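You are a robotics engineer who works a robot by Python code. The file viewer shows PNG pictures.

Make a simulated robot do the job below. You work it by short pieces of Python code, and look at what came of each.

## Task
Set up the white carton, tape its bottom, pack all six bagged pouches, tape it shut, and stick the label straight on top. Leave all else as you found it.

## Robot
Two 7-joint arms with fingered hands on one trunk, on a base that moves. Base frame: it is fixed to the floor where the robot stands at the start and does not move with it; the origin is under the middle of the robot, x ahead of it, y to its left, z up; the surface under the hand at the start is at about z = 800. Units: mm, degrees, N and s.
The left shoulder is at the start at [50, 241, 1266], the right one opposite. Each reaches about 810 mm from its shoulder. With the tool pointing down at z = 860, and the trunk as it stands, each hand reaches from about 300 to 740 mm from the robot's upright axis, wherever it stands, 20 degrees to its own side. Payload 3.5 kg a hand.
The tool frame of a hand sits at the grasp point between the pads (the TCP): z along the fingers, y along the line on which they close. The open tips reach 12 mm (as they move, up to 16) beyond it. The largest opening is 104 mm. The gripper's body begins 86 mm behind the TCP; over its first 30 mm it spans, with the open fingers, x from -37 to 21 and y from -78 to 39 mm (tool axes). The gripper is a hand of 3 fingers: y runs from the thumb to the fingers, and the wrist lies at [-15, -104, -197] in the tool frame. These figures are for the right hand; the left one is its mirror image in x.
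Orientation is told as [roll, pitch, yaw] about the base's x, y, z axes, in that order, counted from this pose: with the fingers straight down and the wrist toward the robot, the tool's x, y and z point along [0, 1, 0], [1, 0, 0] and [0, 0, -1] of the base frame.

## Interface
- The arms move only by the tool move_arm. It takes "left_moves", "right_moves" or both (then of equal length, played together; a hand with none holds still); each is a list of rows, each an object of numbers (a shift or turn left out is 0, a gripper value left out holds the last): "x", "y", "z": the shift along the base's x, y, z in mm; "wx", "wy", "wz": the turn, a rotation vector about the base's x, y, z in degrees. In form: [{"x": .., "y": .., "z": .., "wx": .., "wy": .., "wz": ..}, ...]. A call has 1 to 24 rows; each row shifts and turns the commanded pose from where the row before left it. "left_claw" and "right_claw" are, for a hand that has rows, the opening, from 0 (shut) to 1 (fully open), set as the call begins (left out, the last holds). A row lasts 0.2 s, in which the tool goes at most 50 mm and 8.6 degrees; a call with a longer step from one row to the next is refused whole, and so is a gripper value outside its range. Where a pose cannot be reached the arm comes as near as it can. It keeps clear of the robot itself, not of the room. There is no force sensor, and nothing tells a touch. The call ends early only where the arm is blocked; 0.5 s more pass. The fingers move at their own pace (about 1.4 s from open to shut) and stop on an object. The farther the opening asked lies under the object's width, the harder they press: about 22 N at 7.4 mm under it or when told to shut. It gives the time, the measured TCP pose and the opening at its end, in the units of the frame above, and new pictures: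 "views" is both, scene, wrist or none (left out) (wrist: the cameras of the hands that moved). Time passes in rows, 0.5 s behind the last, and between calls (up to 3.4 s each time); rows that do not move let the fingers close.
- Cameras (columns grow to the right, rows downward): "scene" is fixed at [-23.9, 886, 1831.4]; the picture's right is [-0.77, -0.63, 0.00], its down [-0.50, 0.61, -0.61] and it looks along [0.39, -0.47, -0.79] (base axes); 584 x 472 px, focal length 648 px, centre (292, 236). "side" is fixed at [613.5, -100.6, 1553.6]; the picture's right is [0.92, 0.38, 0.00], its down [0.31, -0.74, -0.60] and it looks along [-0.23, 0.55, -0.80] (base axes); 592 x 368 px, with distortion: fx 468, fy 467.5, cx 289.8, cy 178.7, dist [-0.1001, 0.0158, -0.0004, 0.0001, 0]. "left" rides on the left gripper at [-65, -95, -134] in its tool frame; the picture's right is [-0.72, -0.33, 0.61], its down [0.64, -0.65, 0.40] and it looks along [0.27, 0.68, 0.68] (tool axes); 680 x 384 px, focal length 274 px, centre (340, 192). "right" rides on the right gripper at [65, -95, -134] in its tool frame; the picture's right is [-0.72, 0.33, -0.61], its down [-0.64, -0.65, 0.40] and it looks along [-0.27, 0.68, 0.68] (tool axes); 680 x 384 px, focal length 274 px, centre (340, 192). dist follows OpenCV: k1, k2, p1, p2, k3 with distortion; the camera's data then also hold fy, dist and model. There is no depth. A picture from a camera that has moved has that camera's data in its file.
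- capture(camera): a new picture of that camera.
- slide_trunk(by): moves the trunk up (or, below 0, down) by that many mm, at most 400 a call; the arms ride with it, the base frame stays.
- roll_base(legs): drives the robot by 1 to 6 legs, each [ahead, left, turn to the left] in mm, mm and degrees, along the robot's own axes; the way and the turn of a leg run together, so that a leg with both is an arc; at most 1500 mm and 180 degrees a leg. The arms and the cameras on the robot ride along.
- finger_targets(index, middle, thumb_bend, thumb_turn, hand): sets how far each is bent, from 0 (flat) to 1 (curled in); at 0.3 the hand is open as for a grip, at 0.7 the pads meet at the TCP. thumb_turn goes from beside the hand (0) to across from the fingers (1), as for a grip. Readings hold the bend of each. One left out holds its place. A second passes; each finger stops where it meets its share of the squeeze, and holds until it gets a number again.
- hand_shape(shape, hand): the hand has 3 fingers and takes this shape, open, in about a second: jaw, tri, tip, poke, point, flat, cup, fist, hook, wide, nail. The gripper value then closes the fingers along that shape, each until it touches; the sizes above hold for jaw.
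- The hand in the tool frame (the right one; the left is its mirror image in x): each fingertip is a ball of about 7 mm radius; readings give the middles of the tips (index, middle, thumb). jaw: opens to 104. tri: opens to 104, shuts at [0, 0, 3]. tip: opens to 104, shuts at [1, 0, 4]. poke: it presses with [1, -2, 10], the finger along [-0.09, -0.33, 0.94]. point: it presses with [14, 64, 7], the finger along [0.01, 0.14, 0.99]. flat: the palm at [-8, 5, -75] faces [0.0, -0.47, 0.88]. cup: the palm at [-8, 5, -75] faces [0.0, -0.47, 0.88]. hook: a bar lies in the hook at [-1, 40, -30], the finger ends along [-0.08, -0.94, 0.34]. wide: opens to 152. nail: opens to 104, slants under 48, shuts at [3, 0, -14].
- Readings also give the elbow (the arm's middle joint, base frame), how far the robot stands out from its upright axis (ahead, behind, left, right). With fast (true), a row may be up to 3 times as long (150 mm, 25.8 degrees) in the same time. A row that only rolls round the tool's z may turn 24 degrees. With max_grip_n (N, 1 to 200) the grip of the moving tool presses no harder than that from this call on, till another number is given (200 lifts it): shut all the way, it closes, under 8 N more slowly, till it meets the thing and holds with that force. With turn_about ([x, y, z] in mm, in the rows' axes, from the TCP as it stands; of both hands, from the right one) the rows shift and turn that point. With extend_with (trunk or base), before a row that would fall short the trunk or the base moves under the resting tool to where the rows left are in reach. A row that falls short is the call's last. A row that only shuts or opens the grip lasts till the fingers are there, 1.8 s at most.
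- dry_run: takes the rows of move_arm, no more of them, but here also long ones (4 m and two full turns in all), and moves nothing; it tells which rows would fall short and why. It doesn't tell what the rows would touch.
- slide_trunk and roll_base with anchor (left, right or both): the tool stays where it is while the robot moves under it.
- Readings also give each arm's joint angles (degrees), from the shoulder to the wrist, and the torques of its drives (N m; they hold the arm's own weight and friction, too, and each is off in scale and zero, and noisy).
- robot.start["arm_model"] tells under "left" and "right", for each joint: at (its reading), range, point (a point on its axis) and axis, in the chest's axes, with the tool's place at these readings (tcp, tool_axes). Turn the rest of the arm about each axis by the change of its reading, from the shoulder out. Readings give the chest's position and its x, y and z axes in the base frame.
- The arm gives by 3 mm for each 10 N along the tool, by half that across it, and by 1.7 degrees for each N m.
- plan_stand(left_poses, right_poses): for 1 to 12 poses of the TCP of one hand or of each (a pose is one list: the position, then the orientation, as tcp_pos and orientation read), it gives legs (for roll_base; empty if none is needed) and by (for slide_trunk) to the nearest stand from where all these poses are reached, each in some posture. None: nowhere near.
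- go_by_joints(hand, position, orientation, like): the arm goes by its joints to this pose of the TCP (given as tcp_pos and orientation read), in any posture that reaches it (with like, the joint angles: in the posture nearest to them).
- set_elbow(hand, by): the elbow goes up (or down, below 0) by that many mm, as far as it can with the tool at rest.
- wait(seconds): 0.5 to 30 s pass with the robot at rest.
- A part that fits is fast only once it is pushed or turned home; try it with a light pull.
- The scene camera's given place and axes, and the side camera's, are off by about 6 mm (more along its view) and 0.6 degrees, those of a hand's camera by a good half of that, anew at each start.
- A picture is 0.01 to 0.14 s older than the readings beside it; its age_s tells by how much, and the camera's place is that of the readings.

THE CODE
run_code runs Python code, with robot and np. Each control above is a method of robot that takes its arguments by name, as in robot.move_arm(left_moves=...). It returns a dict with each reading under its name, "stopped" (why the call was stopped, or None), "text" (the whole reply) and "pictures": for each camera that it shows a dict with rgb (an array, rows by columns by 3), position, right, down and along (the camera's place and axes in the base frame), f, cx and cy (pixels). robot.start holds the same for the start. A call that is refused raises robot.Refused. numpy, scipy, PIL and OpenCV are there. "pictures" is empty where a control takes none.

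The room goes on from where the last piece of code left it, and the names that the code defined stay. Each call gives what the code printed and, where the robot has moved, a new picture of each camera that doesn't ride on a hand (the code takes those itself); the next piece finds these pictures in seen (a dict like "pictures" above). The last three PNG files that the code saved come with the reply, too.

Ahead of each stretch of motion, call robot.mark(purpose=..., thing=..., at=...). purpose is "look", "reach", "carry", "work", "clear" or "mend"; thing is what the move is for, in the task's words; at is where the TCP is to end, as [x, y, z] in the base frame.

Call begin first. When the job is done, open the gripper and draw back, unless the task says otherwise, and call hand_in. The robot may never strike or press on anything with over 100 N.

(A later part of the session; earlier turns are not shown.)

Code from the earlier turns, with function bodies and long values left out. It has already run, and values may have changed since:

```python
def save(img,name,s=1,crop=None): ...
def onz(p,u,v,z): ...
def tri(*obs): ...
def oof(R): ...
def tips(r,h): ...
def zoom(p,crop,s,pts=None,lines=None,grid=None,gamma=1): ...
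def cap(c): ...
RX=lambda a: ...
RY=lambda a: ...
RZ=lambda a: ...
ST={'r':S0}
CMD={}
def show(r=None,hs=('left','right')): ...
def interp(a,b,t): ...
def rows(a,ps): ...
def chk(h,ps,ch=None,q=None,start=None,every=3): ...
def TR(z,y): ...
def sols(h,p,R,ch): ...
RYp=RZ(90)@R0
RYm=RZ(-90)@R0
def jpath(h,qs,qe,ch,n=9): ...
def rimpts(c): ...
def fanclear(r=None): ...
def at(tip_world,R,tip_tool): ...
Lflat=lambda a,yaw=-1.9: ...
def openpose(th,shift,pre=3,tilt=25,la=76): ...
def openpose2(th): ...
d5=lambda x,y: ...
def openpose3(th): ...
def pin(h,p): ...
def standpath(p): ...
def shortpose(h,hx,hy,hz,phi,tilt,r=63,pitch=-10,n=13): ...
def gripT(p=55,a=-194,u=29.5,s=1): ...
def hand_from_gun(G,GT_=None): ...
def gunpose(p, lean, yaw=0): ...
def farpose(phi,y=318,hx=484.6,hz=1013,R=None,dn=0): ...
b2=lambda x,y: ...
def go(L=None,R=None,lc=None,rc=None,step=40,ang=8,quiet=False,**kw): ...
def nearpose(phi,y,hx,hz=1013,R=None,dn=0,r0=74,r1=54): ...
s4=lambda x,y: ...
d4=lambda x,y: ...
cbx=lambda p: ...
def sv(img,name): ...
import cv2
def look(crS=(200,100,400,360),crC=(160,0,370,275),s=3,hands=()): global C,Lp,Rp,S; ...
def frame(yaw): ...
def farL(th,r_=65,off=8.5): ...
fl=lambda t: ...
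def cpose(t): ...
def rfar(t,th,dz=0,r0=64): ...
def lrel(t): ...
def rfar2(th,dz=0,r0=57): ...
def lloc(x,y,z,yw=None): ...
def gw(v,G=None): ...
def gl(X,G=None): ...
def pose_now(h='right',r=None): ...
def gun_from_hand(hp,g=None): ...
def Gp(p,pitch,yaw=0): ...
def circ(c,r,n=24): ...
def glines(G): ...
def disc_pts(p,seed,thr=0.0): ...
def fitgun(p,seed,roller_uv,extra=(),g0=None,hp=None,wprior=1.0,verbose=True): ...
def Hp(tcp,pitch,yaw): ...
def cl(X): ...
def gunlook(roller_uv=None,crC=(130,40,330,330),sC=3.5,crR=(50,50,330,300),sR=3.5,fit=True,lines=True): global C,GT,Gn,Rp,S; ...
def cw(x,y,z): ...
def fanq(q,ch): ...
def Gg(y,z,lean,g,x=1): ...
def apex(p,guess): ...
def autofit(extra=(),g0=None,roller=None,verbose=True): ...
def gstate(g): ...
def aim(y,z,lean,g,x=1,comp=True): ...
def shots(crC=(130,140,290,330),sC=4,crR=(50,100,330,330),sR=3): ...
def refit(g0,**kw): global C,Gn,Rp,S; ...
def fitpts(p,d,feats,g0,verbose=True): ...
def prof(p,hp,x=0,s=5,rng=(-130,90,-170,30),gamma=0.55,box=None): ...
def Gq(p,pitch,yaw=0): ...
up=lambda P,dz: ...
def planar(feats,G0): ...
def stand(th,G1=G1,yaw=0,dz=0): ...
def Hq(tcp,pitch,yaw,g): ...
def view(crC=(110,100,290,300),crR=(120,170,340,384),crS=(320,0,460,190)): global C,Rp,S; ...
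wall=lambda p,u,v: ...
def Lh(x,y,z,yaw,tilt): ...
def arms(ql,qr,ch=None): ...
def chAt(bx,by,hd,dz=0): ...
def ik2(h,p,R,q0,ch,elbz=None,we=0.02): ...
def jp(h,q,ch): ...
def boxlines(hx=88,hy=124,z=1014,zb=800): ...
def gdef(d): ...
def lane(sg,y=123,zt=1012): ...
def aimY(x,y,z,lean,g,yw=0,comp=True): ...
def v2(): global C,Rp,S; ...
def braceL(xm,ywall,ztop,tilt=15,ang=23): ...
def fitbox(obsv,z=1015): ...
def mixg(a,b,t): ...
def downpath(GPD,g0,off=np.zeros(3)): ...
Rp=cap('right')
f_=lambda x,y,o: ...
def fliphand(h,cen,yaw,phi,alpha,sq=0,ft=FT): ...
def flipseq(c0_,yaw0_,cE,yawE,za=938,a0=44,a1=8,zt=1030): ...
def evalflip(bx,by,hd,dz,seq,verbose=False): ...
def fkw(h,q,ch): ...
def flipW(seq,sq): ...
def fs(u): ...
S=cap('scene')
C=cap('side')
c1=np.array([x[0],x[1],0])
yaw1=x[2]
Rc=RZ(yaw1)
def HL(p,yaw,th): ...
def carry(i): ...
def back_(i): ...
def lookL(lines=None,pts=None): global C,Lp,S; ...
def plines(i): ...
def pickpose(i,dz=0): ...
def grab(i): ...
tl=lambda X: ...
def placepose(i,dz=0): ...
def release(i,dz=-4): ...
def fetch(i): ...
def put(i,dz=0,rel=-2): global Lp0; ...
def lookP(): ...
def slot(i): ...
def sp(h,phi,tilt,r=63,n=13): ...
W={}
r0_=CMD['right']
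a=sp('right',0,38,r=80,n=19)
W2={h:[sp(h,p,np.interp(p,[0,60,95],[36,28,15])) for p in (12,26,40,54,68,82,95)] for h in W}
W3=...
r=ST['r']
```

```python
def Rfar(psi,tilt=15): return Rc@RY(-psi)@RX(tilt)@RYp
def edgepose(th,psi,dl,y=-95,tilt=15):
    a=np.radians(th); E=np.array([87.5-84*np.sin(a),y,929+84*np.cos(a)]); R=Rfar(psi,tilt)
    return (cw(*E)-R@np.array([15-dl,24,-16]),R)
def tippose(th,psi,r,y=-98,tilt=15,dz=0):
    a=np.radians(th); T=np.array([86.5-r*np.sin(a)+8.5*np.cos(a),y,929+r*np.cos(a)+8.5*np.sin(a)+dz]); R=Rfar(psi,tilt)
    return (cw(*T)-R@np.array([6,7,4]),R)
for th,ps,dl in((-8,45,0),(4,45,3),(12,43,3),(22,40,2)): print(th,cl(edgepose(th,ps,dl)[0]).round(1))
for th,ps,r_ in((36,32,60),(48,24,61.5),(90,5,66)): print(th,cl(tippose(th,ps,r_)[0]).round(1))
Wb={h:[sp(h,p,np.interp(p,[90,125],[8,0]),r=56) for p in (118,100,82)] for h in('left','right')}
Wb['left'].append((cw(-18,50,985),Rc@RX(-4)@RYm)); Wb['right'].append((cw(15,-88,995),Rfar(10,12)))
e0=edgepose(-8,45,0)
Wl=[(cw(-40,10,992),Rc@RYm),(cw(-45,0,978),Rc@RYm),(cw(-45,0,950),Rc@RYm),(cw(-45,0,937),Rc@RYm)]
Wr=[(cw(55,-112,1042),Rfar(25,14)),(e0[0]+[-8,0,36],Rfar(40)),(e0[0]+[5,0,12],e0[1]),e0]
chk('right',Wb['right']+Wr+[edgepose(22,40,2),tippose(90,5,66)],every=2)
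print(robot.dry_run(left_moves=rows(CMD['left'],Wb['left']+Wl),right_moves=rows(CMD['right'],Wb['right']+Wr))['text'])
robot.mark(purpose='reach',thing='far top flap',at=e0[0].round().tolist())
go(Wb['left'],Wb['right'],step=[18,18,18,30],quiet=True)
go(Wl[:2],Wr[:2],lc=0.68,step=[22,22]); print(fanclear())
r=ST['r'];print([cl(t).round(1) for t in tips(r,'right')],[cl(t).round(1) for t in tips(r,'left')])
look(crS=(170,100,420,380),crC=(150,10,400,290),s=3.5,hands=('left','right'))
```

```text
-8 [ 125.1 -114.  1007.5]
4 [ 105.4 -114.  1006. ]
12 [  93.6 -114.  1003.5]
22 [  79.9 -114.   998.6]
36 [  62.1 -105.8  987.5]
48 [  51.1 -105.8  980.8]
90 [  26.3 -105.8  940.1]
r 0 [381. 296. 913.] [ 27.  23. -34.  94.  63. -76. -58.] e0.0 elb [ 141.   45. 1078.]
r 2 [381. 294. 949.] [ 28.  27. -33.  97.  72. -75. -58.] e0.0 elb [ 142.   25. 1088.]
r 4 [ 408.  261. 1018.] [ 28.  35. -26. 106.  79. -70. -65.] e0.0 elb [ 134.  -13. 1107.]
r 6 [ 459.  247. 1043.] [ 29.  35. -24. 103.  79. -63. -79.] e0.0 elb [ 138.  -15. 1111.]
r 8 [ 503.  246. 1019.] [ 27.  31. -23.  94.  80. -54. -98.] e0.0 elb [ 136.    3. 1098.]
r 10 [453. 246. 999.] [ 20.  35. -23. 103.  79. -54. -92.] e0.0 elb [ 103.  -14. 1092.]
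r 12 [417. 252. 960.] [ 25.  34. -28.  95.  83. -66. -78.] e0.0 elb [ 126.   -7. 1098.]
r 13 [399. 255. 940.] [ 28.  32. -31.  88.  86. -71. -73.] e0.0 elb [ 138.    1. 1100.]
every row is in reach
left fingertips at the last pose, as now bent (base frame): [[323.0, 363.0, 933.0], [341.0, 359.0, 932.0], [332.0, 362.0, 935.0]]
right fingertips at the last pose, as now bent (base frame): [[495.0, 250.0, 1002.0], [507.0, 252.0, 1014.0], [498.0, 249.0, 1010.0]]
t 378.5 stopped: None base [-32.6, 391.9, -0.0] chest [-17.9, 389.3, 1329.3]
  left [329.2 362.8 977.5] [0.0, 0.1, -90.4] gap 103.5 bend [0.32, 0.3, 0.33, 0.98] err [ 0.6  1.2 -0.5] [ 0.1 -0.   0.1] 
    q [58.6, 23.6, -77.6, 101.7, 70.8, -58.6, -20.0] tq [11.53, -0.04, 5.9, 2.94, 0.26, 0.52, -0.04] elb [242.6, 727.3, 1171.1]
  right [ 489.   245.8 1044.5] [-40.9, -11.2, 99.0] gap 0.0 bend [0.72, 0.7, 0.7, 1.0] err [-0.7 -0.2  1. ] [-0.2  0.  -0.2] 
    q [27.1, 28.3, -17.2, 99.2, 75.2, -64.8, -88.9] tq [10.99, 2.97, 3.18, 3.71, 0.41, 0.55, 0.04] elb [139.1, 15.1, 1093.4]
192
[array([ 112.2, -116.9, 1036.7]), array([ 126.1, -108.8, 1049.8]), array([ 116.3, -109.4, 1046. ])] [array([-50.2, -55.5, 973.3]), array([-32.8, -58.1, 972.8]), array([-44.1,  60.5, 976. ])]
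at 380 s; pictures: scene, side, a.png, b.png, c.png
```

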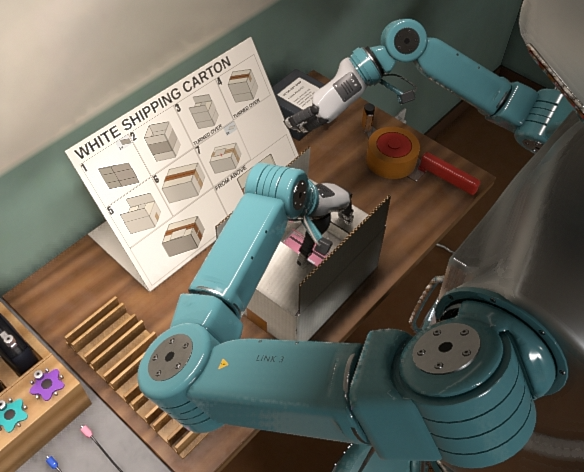

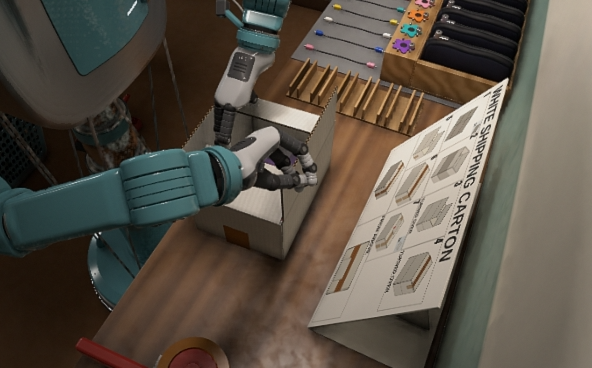

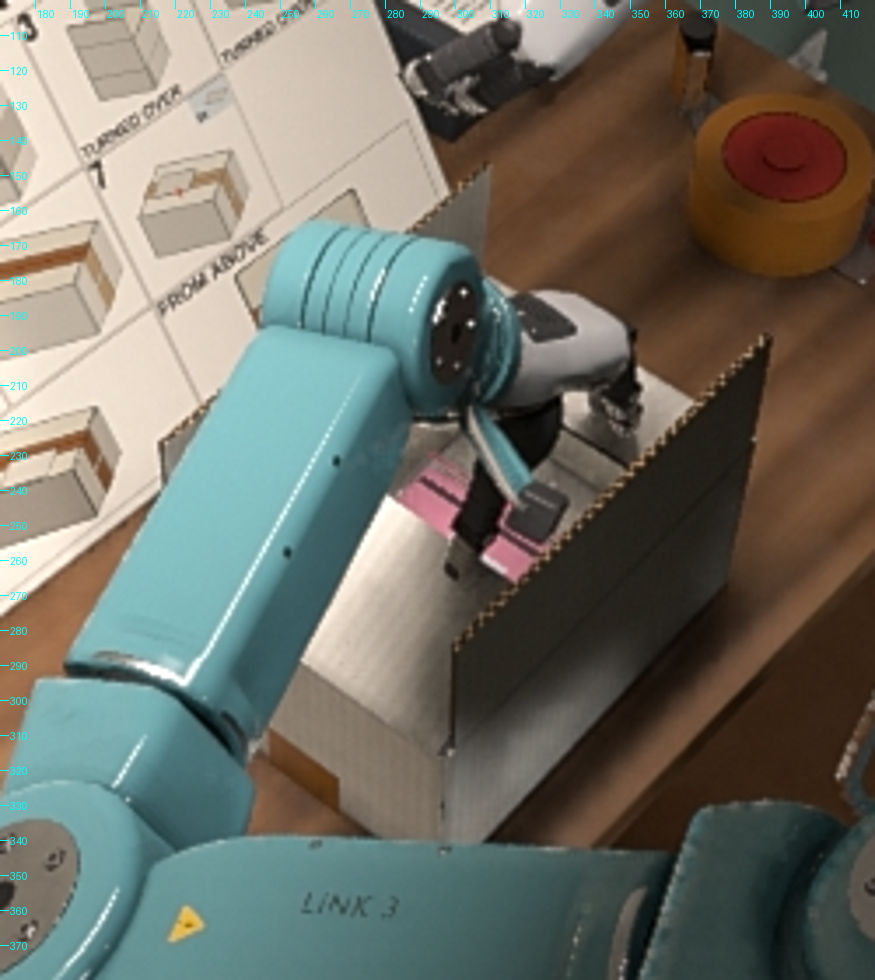

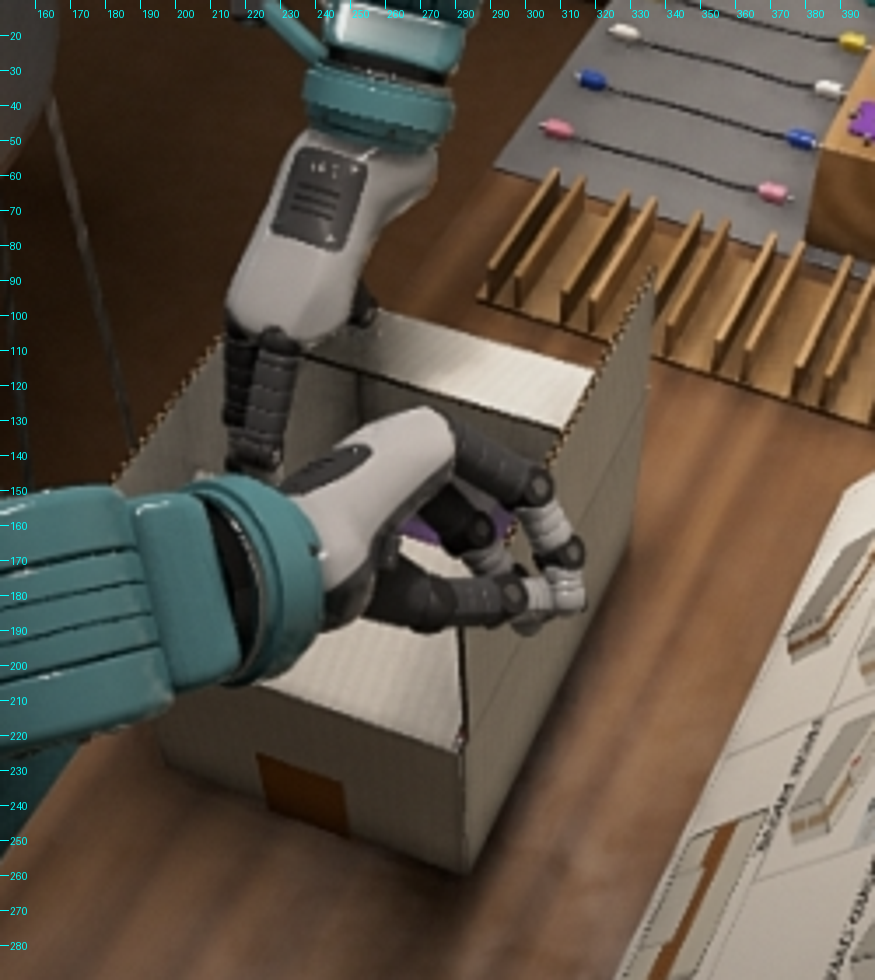

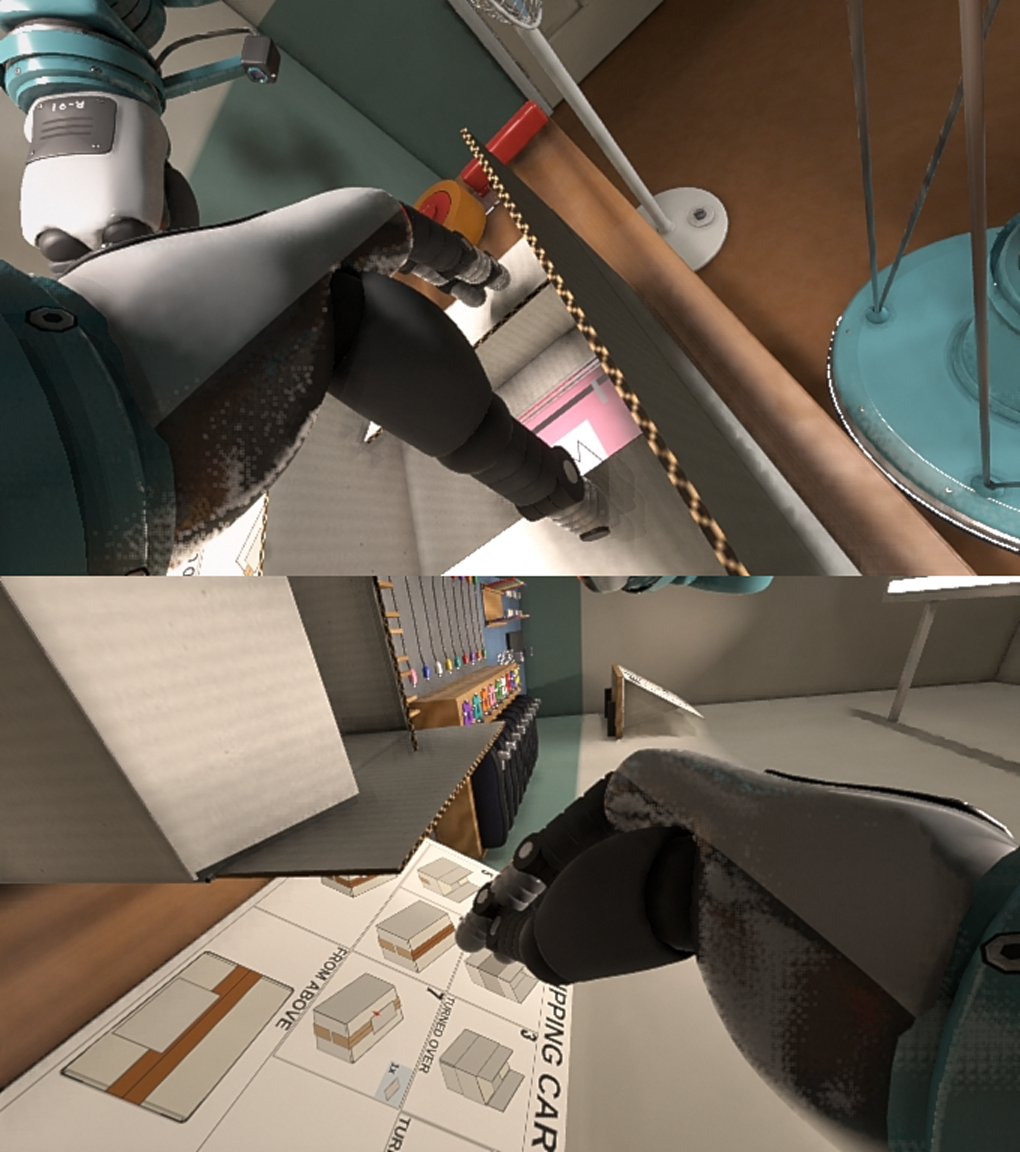

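```python
X,e=tri((Rp,403/1.5,(870-576)/1.5),(S,310,146.5)); print(cl(X),e)
X,e=tri((Rp,207/1.5,(880-576)/1.5),(C,281.5,223)); print(cl(X),e)
ftR=np.array(ST['r']['right_fingertips']); print(ftR)
def edgepose(th,psi,dl,y=-86,tilt=15):
    a=np.radians(th); E=np.array([87.5-84*np.sin(a),y,929+84*np.cos(a)]); R=Rfar(psi,tilt)
    return (cw(*E)-R@np.array([15-dl,20,-16]),R)
def tippose(th,psi,r,y=-98,tilt=15,dz=0):
    a=np.radians(th); T=np.array([86.5-r*np.sin(a)+8.5*np.cos(a),y,929+r*np.cos(a)+8.5*np.sin(a)+dz]); R=Rfar(psi,tilt)
    return (cw(*T)-R@ftR[0],R)
e0=edgepose(-7,45,0)
Wl=[(cw(-45,-1,955),Rc@RYm),(cw(-45,-1,936),Rc@RYm)]; Wr=[(e0[0]+[3,0,14],e0[1]),e0]
robot.mark(purpose='reach',thing='far top flap',at=e0[0].round().tolist())
go(Wl,Wr,step=[22,12])
r=ST['r'];print([cl(t).round(1) for t in tips(r,'right')],[cl(t).round(1) for t in tips(r,'left')])
look(crS=(170,100,420,380),crC=(150,10,400,290),s=3.5,hands=('left','right'))
```

```text
[  83.6 -113.6 1014. ] [0.1 0.1]
[  84.3 -118.2  929.8] [0.4 0.4]
[[  8.2  -3.3   2.5]
 [-10.8   4.8   3.5]
 [ -0.9   5.1   0.1]]
t 381.9 stopped: None base [-32.6, 391.9, -0.0] chest [-18.0, 389.3, 1329.3]
  left [329.4 361.2 935. ] [0.0, 0.0, -90.5] gap 107.8 bend [0.3, 0.3, 0.37, 0.99] err [ 0.8  0.6 -1. ] [ 0. -0.  0.] 
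    q [54.8, 22.4, -79.3, 96.7, 69.1, -54.6, -24.1] tq [10.5, 0.91, 5.07, 2.71, 0.16, 0.32, -0.09] elb [232.5, 719.5, 1152.6]
  right [ 493.6  259.4 1009. ] [-46.0, -10.6, 99.8] gap 0.0 bend [0.73, 0.7, 0.7, 1.0] err [-2.   0.5  0.6] [ 0.1  0.  -0.4] 
    q [23.2, 25.5, -18.3, 95.9, 74.3, -57.8, -98.6] tq [10.82, 2.27, 2.95, 4.53, 0.49, 0.53, 0.05] elb [127.0, 28.2, 1076.2]
[array([ 117.8, -105.9, 1003.6]), array([ 131.8,  -93.9, 1016.3]), array([ 120.3,  -94. , 1012.4])] [array([-50.2, -60.2, 932.6]), array([-33.3, -59.5, 932.1]), array([-43.6,  58.3, 933.9])]
at 382 s; pictures: scene, side, a.png, b.png, c.png
```

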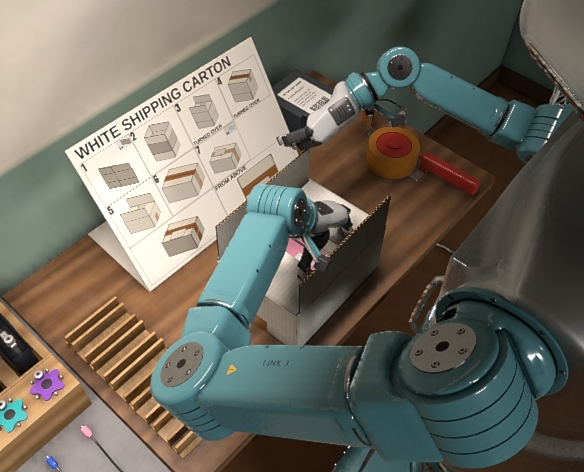

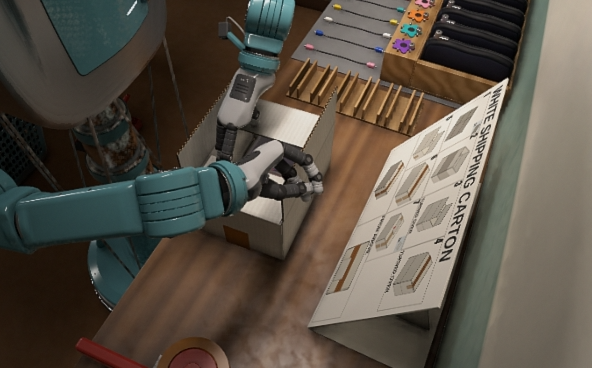

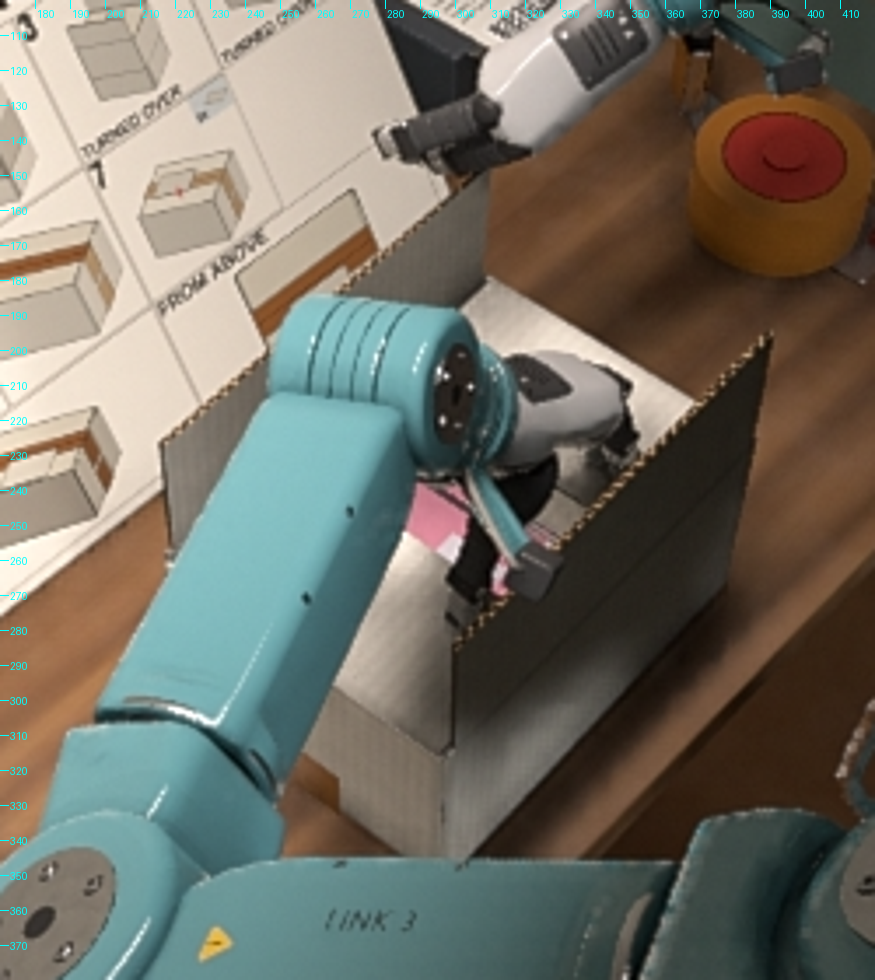

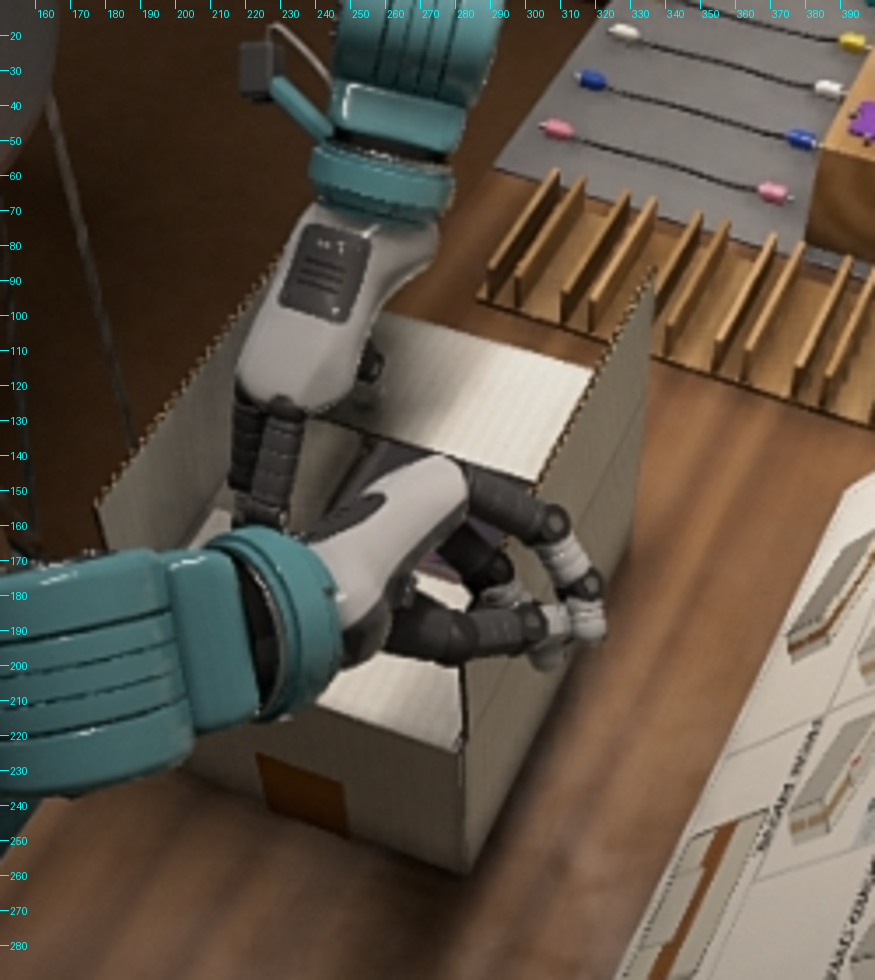

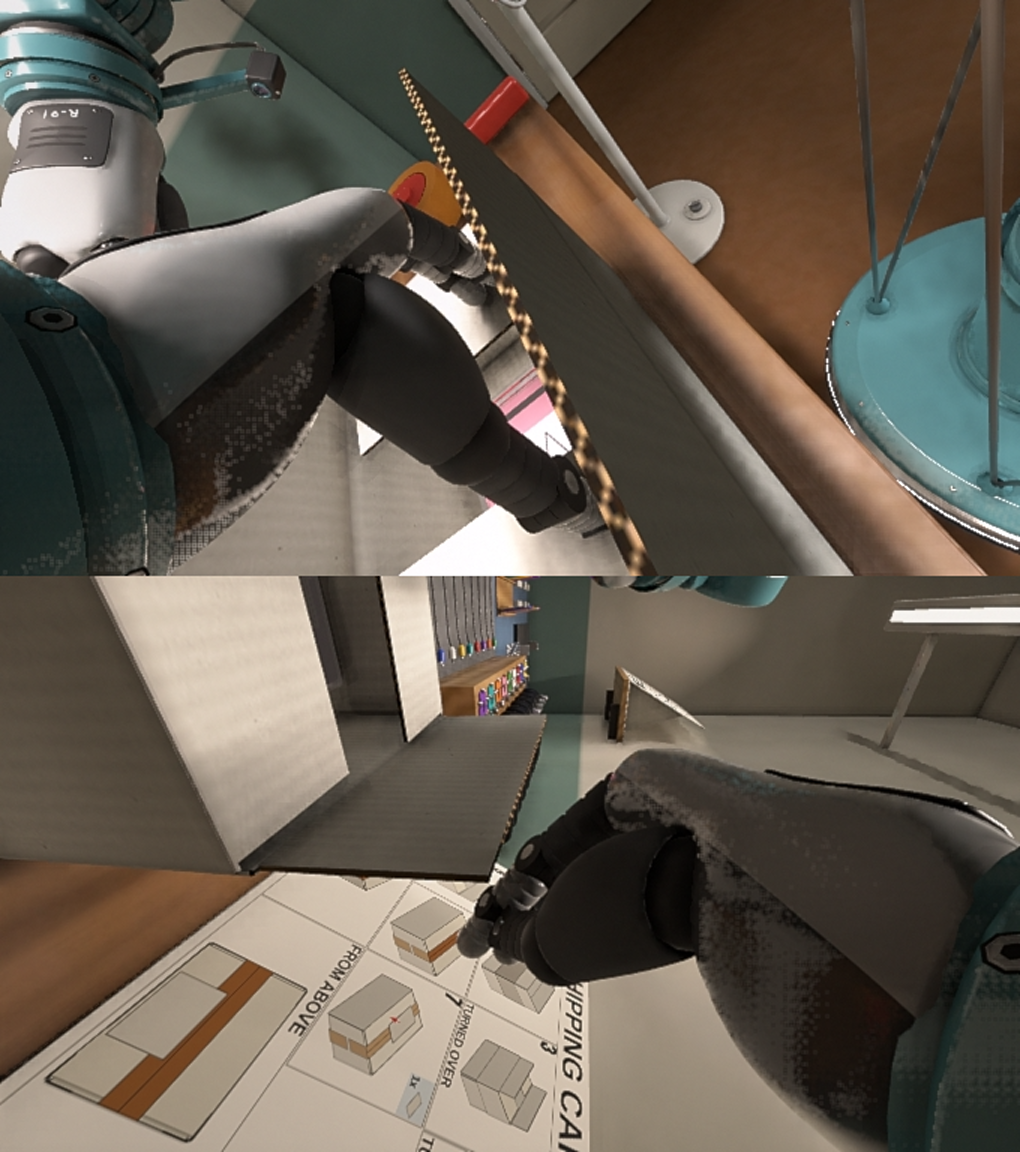

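```python
def tippose(th,psi,r,y=-96,tilt=15,dz=0):
    a=np.radians(th); T=np.array([85.5-r*np.sin(a)+8.5*np.cos(a),y,930+r*np.cos(a)+8.5*np.sin(a)+dz]); R=Rfar(psi,tilt)
    return (cw(*T)-R@ftR[0],R)
Wr=[edgepose(0,45,0),edgepose(7,44,3),edgepose(15,42,3),edgepose(24,39,2)]
robot.mark(purpose='work',thing='far top flap',at=tippose(90,5,66)[0].round().tolist())
go(R=Wr,step=13)
r=ST['r'];print([cl(t).round(1) for t in tips(r,'right')])
look(crS=(170,100,420,380),crC=(150,10,400,290),s=3.5,hands=('left','right'))
```

```text
t 383.6 stopped: None base [-32.6, 391.8, -0.0] chest [-18.1, 389.2, 1329.0]
  right [ 449.5  257.7 1003. ] [-40.0, -11.8, 98.9] gap 0.0 bend [0.73, 0.7, 0.7, 1.0] err [ 0.4 -1.6  5.1] [ 0.2  0.  -0.1] 
    q [17.9, 27.9, -17.1, 103.9, 72.9, -60.9, -90.2] tq [5.6, 2.89, 0.21, 3.06, 0.32, -0.79, 0.17] elb [102.1, 13.5, 1072.2]
[array([  73.1, -108. ,  998. ]), array([  88.4,  -96. , 1009.1]), array([  76.8,  -96. , 1006.8])]
at 384 s; pictures: scene, side, a.png, b.png, c.png
```

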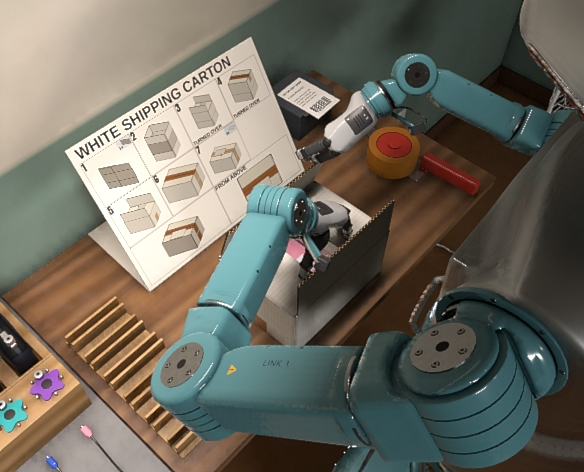

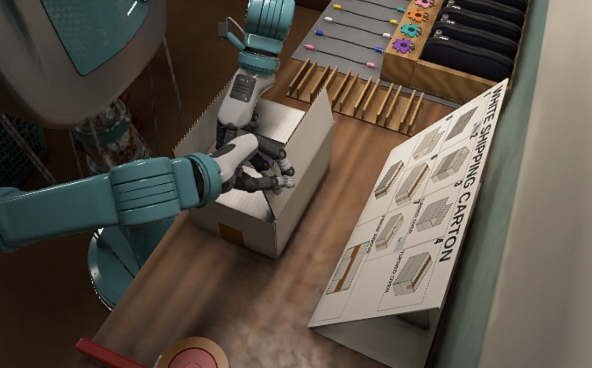

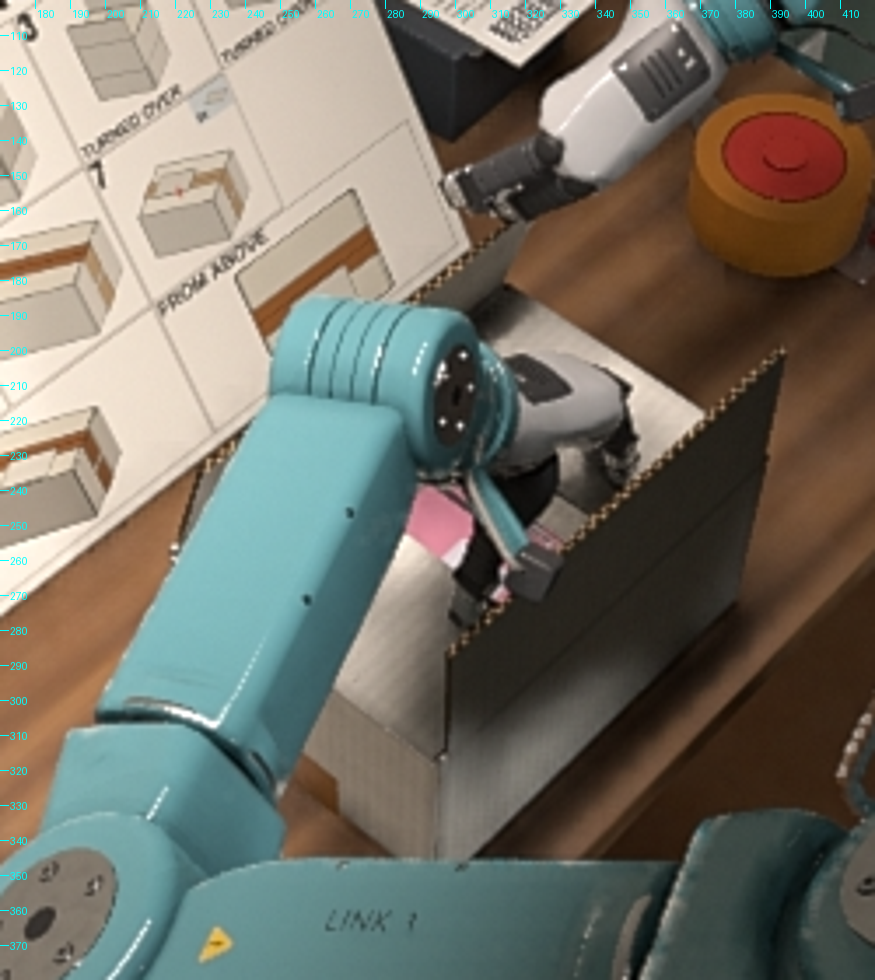

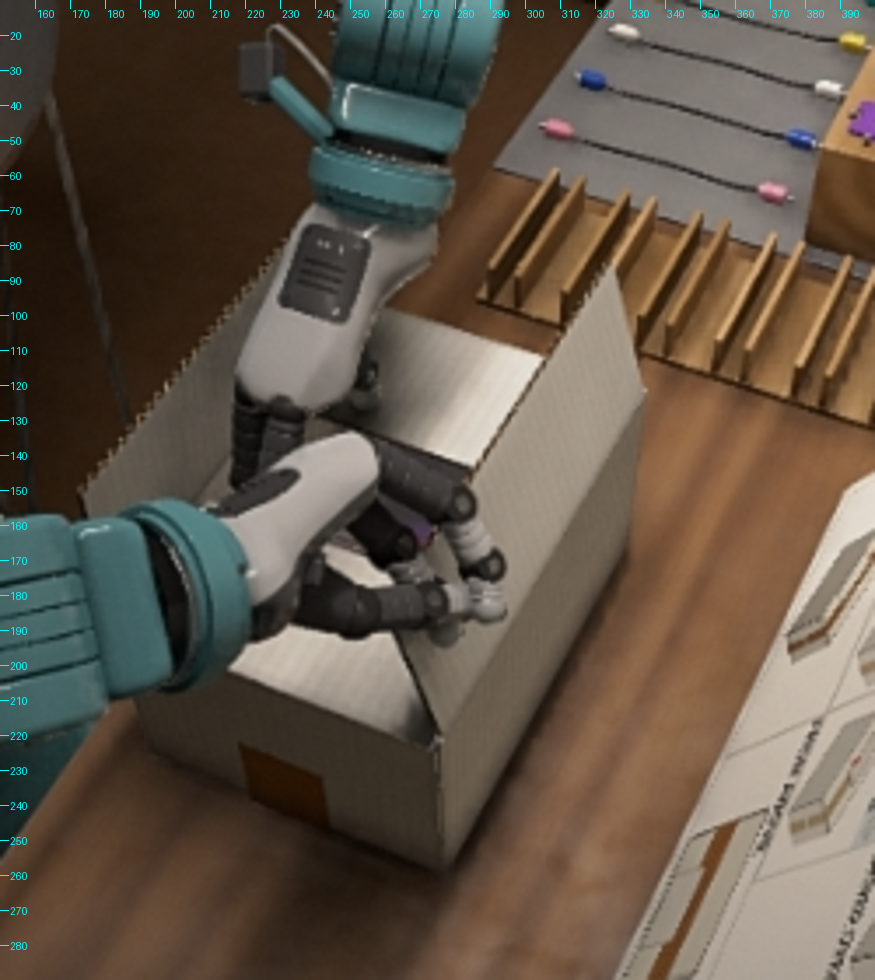

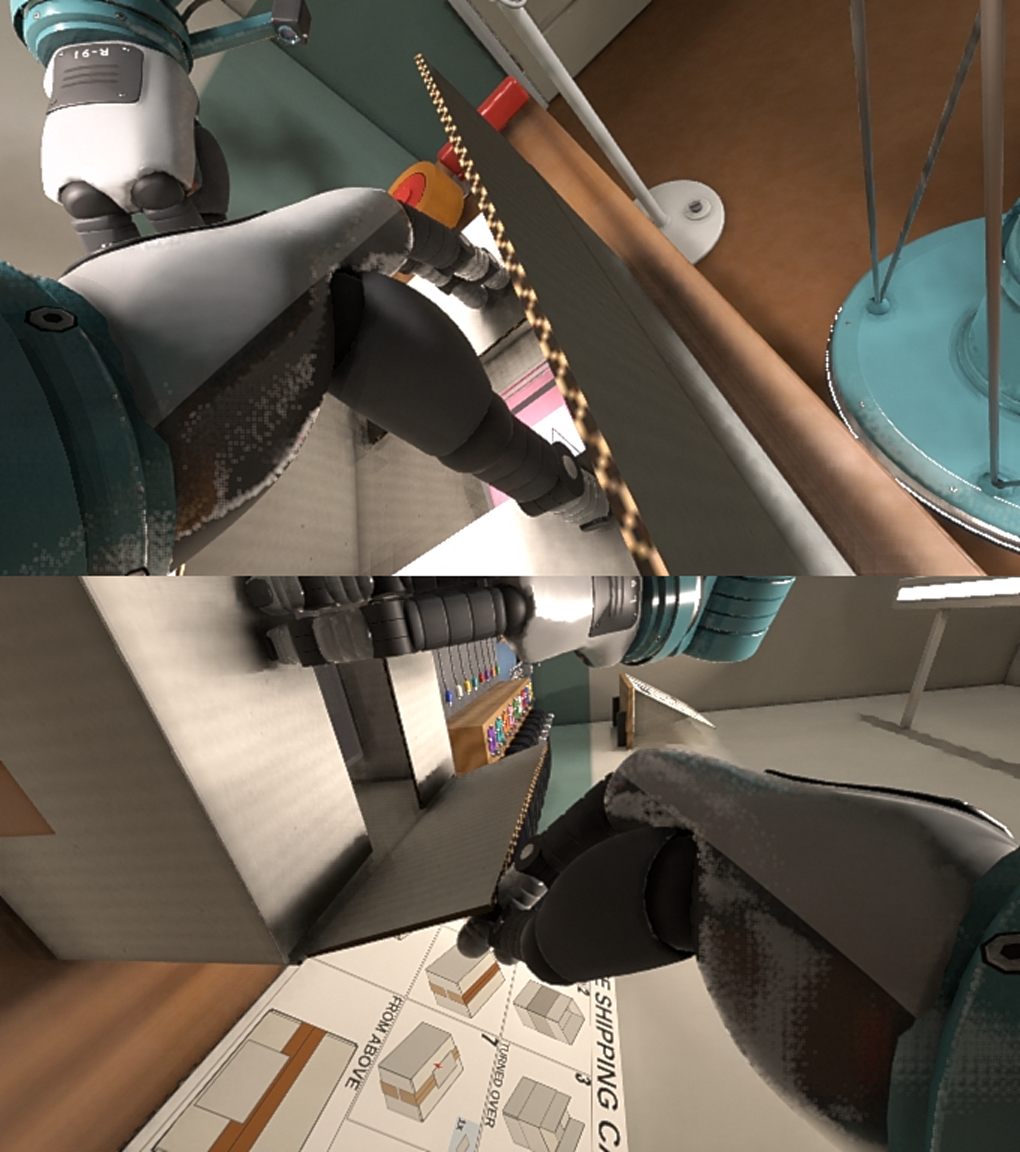

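```python
print([cl(onz(S,*uv,1013)).round(1) for uv in((393.8,199),(298.5,286))],[cl(onz(C,*uv,930)).round(1) for uv in((275.5,222.5),(334.3,121.5))],cl(onz(C,173,150,1013)).round(1))
print(cl(tri((Rp,300/1.5,(955-576)/1.5),(C,275.5,222.5))[0]),cl(tri((Rp,548/1.5,(742-576)/1.5),(C,324.5,85))[0]),cl(tri((Rp,492/1.5,(912-576)/1.5),(S,321.5,163))[0]))
```

```text
[array([ -95.2, -111.6, 1013. ]), array([ -83.9,  118.8, 1013. ])] [array([  75.3, -120.7,  930. ]), array([ 87.7, 118.5, 930. ])] [ -98.2 -109.2 1013. ]
[  73.9 -117.5  926.4] [  62.4  119.1 1010.9] [  54.4 -107.3 1005.1]
at 384 s; pictures: none, as the robot has not moved
```

```python
c1=c1+Rc@np.array([-4.5,1.5,0]); yaw1-=3.0; Rc=RZ(yaw1)
Wr=[edgepose(27,37,2.5,y=-82),tippose(40,29,66,y=-101),tippose(52,21,65,y=-98),tippose(64,14,63.5),tippose(76,8,62),tippose(85,4,61),tippose(90,2,60)]
for w in [CMD['right']]+Wr: print(cl(w[0]).round(1))
go(R=Wr,step=18)
r=ST['r'];print([cl(t).round(1) for t in tips(r,'right')])
look(crS=(170,100,420,380),crC=(150,10,400,290),s=3.5,hands=('left','right'))
```

```text
[ 86.2 -98.3 997.9]
[ 71.8 -97.2 994.9]
[ 55.2 -98.5 992.9]
[ 46.  -95.5 982.7]
[ 39.3 -93.5 970.6]
[ 35.1 -93.5 957.6]
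[ 33.4 -93.5 947.6]
[ 33.6 -93.5 942.1]
t 385.5 stopped: None base [-32.6, 391.8, -0.0] chest [-17.8, 389.2, 1329.0]
  right [397.5 264.6 945.2] [-2.0, -15.0, 86.7] gap 0.0 bend [0.74, 0.7, 0.7, 1.0] err [ 0.6 -2.8  3.1] [ 0.   0.1 -0.3] 
    q [24.5, 25.5, -22.2, 90.0, 77.9, -77.2, -67.4] tq [7.69, 1.81, 1.07, 4.2, 0.78, -0.27, 0.17] elb [130.8, 30.9, 1077.8]
[array([  28.4, -101.4,  943.4]), array([ 47.2, -89.4, 943.1]), array([ 36.7, -89.5, 948.2])]
at 386 s; pictures: scene, side, a.png, b.png, c.png
```

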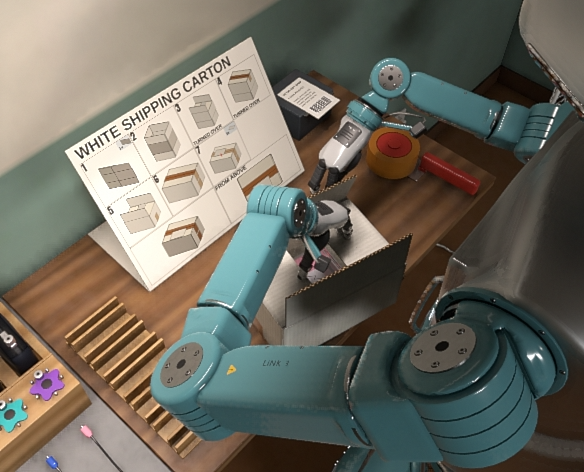

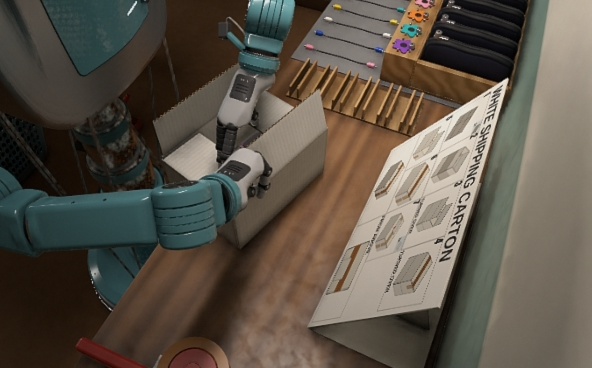

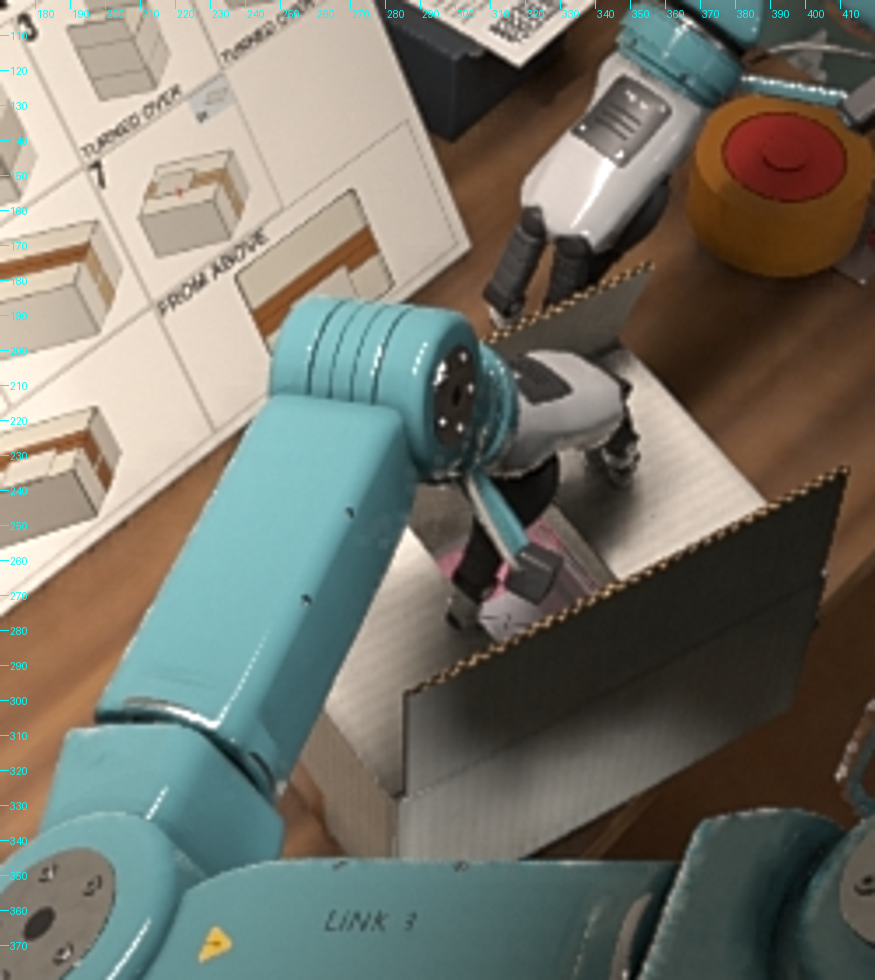

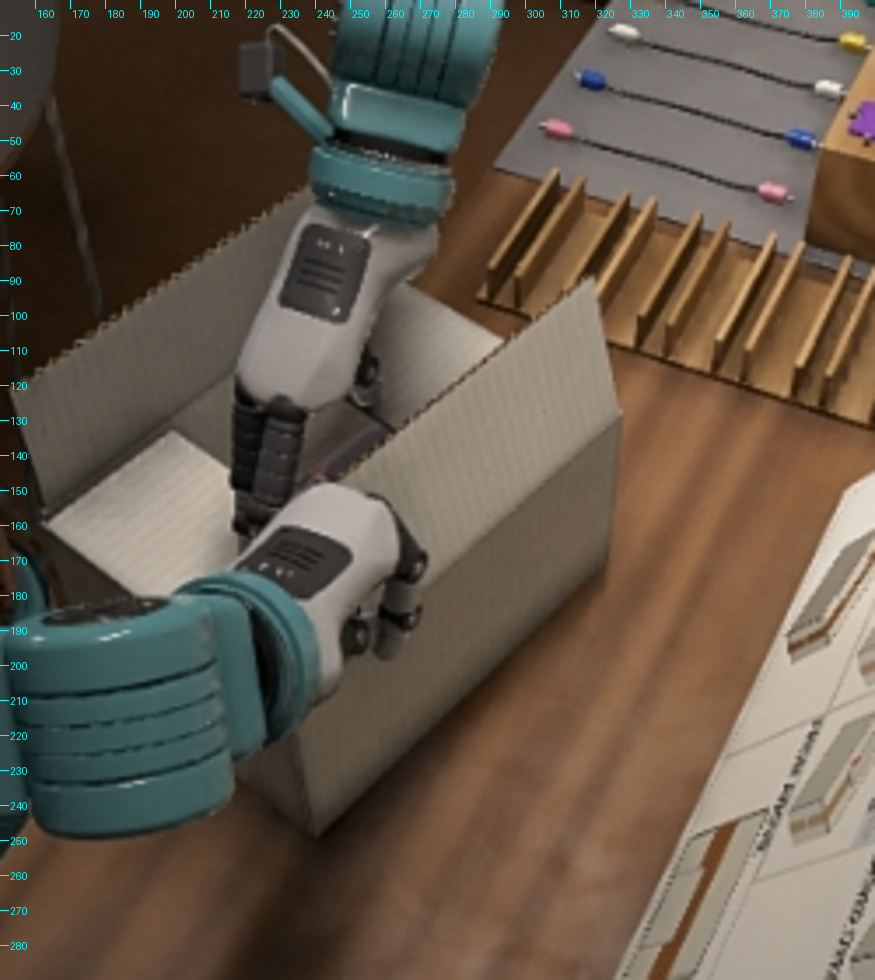

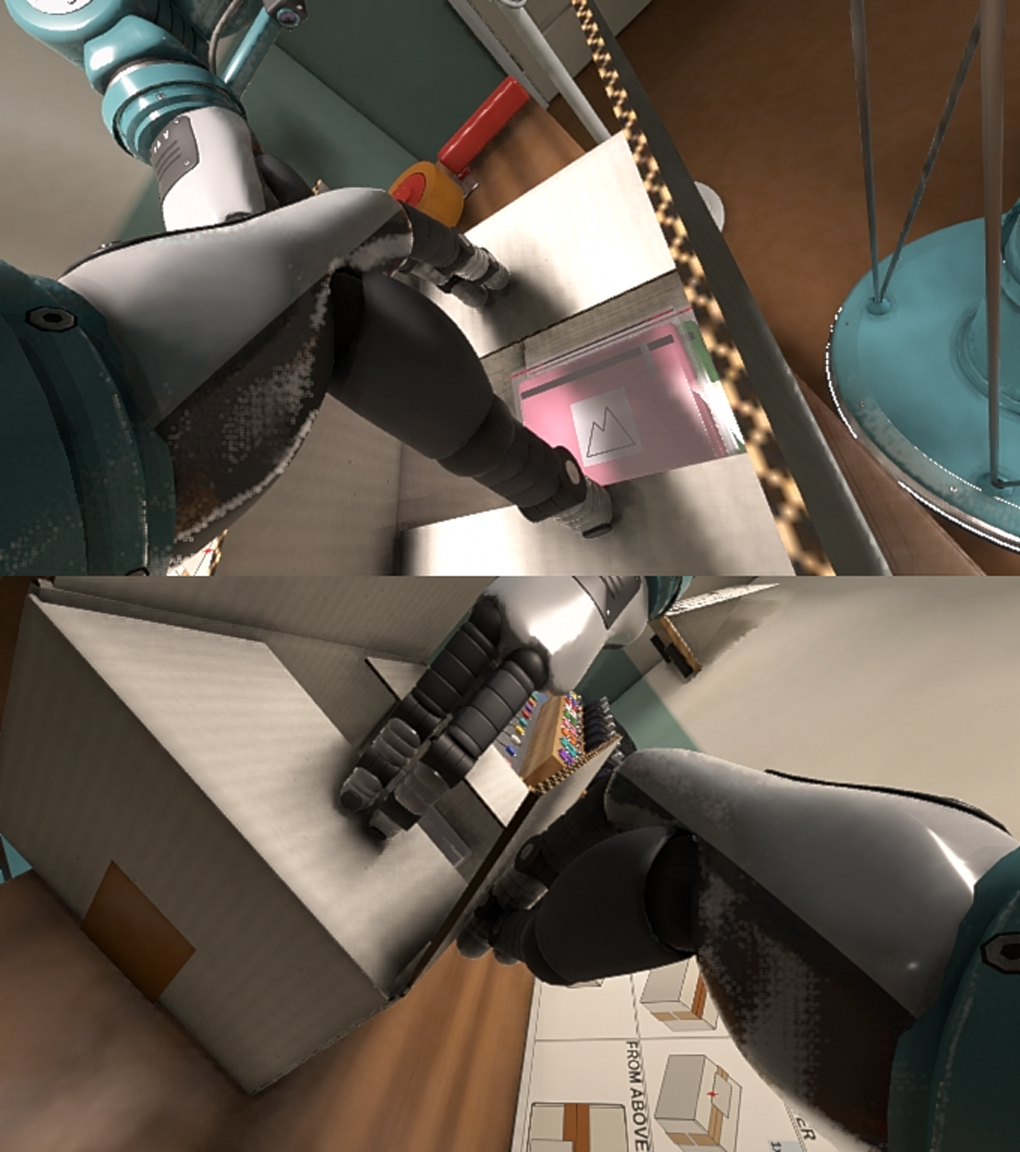

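```python
f3=lambda x,y,o:(o[0]+x/3.5,o[1]+y/3.5)
oS=(170,100);oC=(150,10)
for nm,obs in (('near-right top',[(S,*f3(848,468,oS)),(C,*f3(10,388,oC))]),('near-right hinge',[(S,*f3(825,573,oS)),(C,*f3(43,520,oC)),(Rp,33/1.5,(593-576)/1.5)]),('far-right bottom',[(C,*f3(317,837,oC)),(Rp,250/1.5,(1093-576)/1.5)]),('far-right top',[(S,*f3(654,263,oS)),(Rp,533/1.5,(793-576)/1.5)]),('far-left top',[(C,*f3(592,278,oC)),(Rp,620/1.5,(738-576)/1.5)]),('far-right hinge',[(S,*f3(618,345,oS)),(Rp,395/1.5,(997-576)/1.5)]),('short tip near',[(C,*f3(175,431,oC)),(Rp,265/1.5,(642-576)/1.5)])):
    X,e=tri(*obs); print(nm,X.round(1),e.round(1))
print(onz(S,*f3(406,692,oS),1013),onz(S,*f3(402,798,oS),930),onz(C,*f3(621,411,oC),930))
```

```text
near-right top [ 214.1  292.1 1015.2] [0.2 0.2]
near-right hinge [213.5 286.4 925.3] [0.6 0.7 0.3]
far-right bottom [377.2 236.1 798.5] [0.4 0.4]
far-right top [ 355.9  245.  1009.9] [0.1 0.1]
far-left top [ 433.2  466.5 1009.1] [0.2 0.2]
far-right hinge [376.8 235.6 924.1] [0.6 0.6]
short tip near [243.1 366.1 922.3] [0.3 0.3]
[ 292.1  508.1 1013. ] [290.1 512.9 930. ] [455.7 460.1 930. ]
at 386 s; pictures: none, as the robot has not moved
```

```python
import linecache
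c1=np.array([334.,374.,0.]); yaw1=-18.6; Rc=RZ(yaw1)
S=cap('scene');C=cap('side');Lp=cap('left');Rp=cap('right')
show()
save(zoom(S,(220,40,480,300),4,grid=10,gamma=0.8),'a.png')
save(zoom(C,(90,30,350,300),4,grid=10,gamma=0.8),'b.png')
sv(cv2.resize(np.vstack([Lp['rgb'],Rp['rgb']]),None,fx=1.5,fy=1.5,interpolation=cv2.INTER_CUBIC),'c.png')
print(ST['r']['text'])
```

```text
t 385.5 stopped: None base [-32.6, 391.8, -0.0] chest [-17.8, 389.2, 1329.0]
  left [329.2 361.2 934.7] [0.0, 0.0, -90.5] gap 96.2 bend [0.32, 0.3, 0.34, 0.97] err [ 0.6  0.6 -1.3] [ 0. -0.  0.] 
    q [54.8, 22.5, -79.3, 96.8, 69.0, -54.6, -24.1] tq [10.36, 0.78, 5.24, 2.59, -0.01, 0.49, -0.11] elb [233.4, 721.1, 1155.7]
  right [397.5 264.6 945.2] [-2.0, -15.0, 86.7] gap 0.0 bend [0.74, 0.7, 0.7, 1.0] err [ 0.6 -2.8  3.1] [ 0.   0.1 -0.3] 
    q [24.5, 25.5, -22.2, 90.0, 77.9, -77.2, -67.4] tq [7.69, 1.81, 1.07, 4.2, 0.78, -0.27, 0.17] elb [130.8, 30.9, 1077.8]
clock: 385.5
left_tcp_pos: [329.2, 361.2, 934.7]
left_orientation: [0.0, 0.0, -90.5]
left_finger_gap: 96.2
left_shape: wide
left_bend: [0.32, 0.3, 0.34, 0.97]
left_fingertips: [[-5.9, 56.6, 3.4], [11.2, 57.8, 4.6], [-0.2, -59.2, 1.8]]
left_joint angles: [54.8, 22.5, -79.3, 96.8, 69.0, -54.6, -24.1]
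left_joint torques: [10.36, 0.78, 5.24, 2.59, -0.01, 0.49, -0.11]
left_elbow: [233.4, 721.1, 1155.7]
right_tcp_pos: [397.5, 264.6, 945.2]
right_orientation: [-2.0, -15.0, 86.7]
right_finger_gap: 0.0
right_shape: jaw
right_bend: [0.74, 0.7, 0.7, 1.0]
right_fingertips: [[6.0, -5.5, 0.2], [-12.8, 6.0, 4.2], [-2.4, 7.3, -1.1]]
right_joint angles: [24.5, 25.5, -22.2, 90.0, 77.9, -77.2, -67.4]
right_joint torques: [7.69, 1.81, 1.07, 4.2, 0.78, -0.27, 0.17]
right_elbow: [130.8, 30.9, 1077.8]
right joints allow a turn about the tool's z of: [100.0, -140.0]
trunk travel left (down, up): [-423.0, 331.0]
robot x, y, heading: [-32.6, 391.8, -0.0]
stands out: [482.0, 240.0, 393.0, 432.0]
chest position: [-17.8, 389.2, 1329.0]
chest axes: [[0.9987, 0.0038, -0.0502], [-0.0038, 1.0, 0.0001], [0.0502, 0.0001, 0.9987]]
at 386 s; pictures: a.png, b.png, c.png
```

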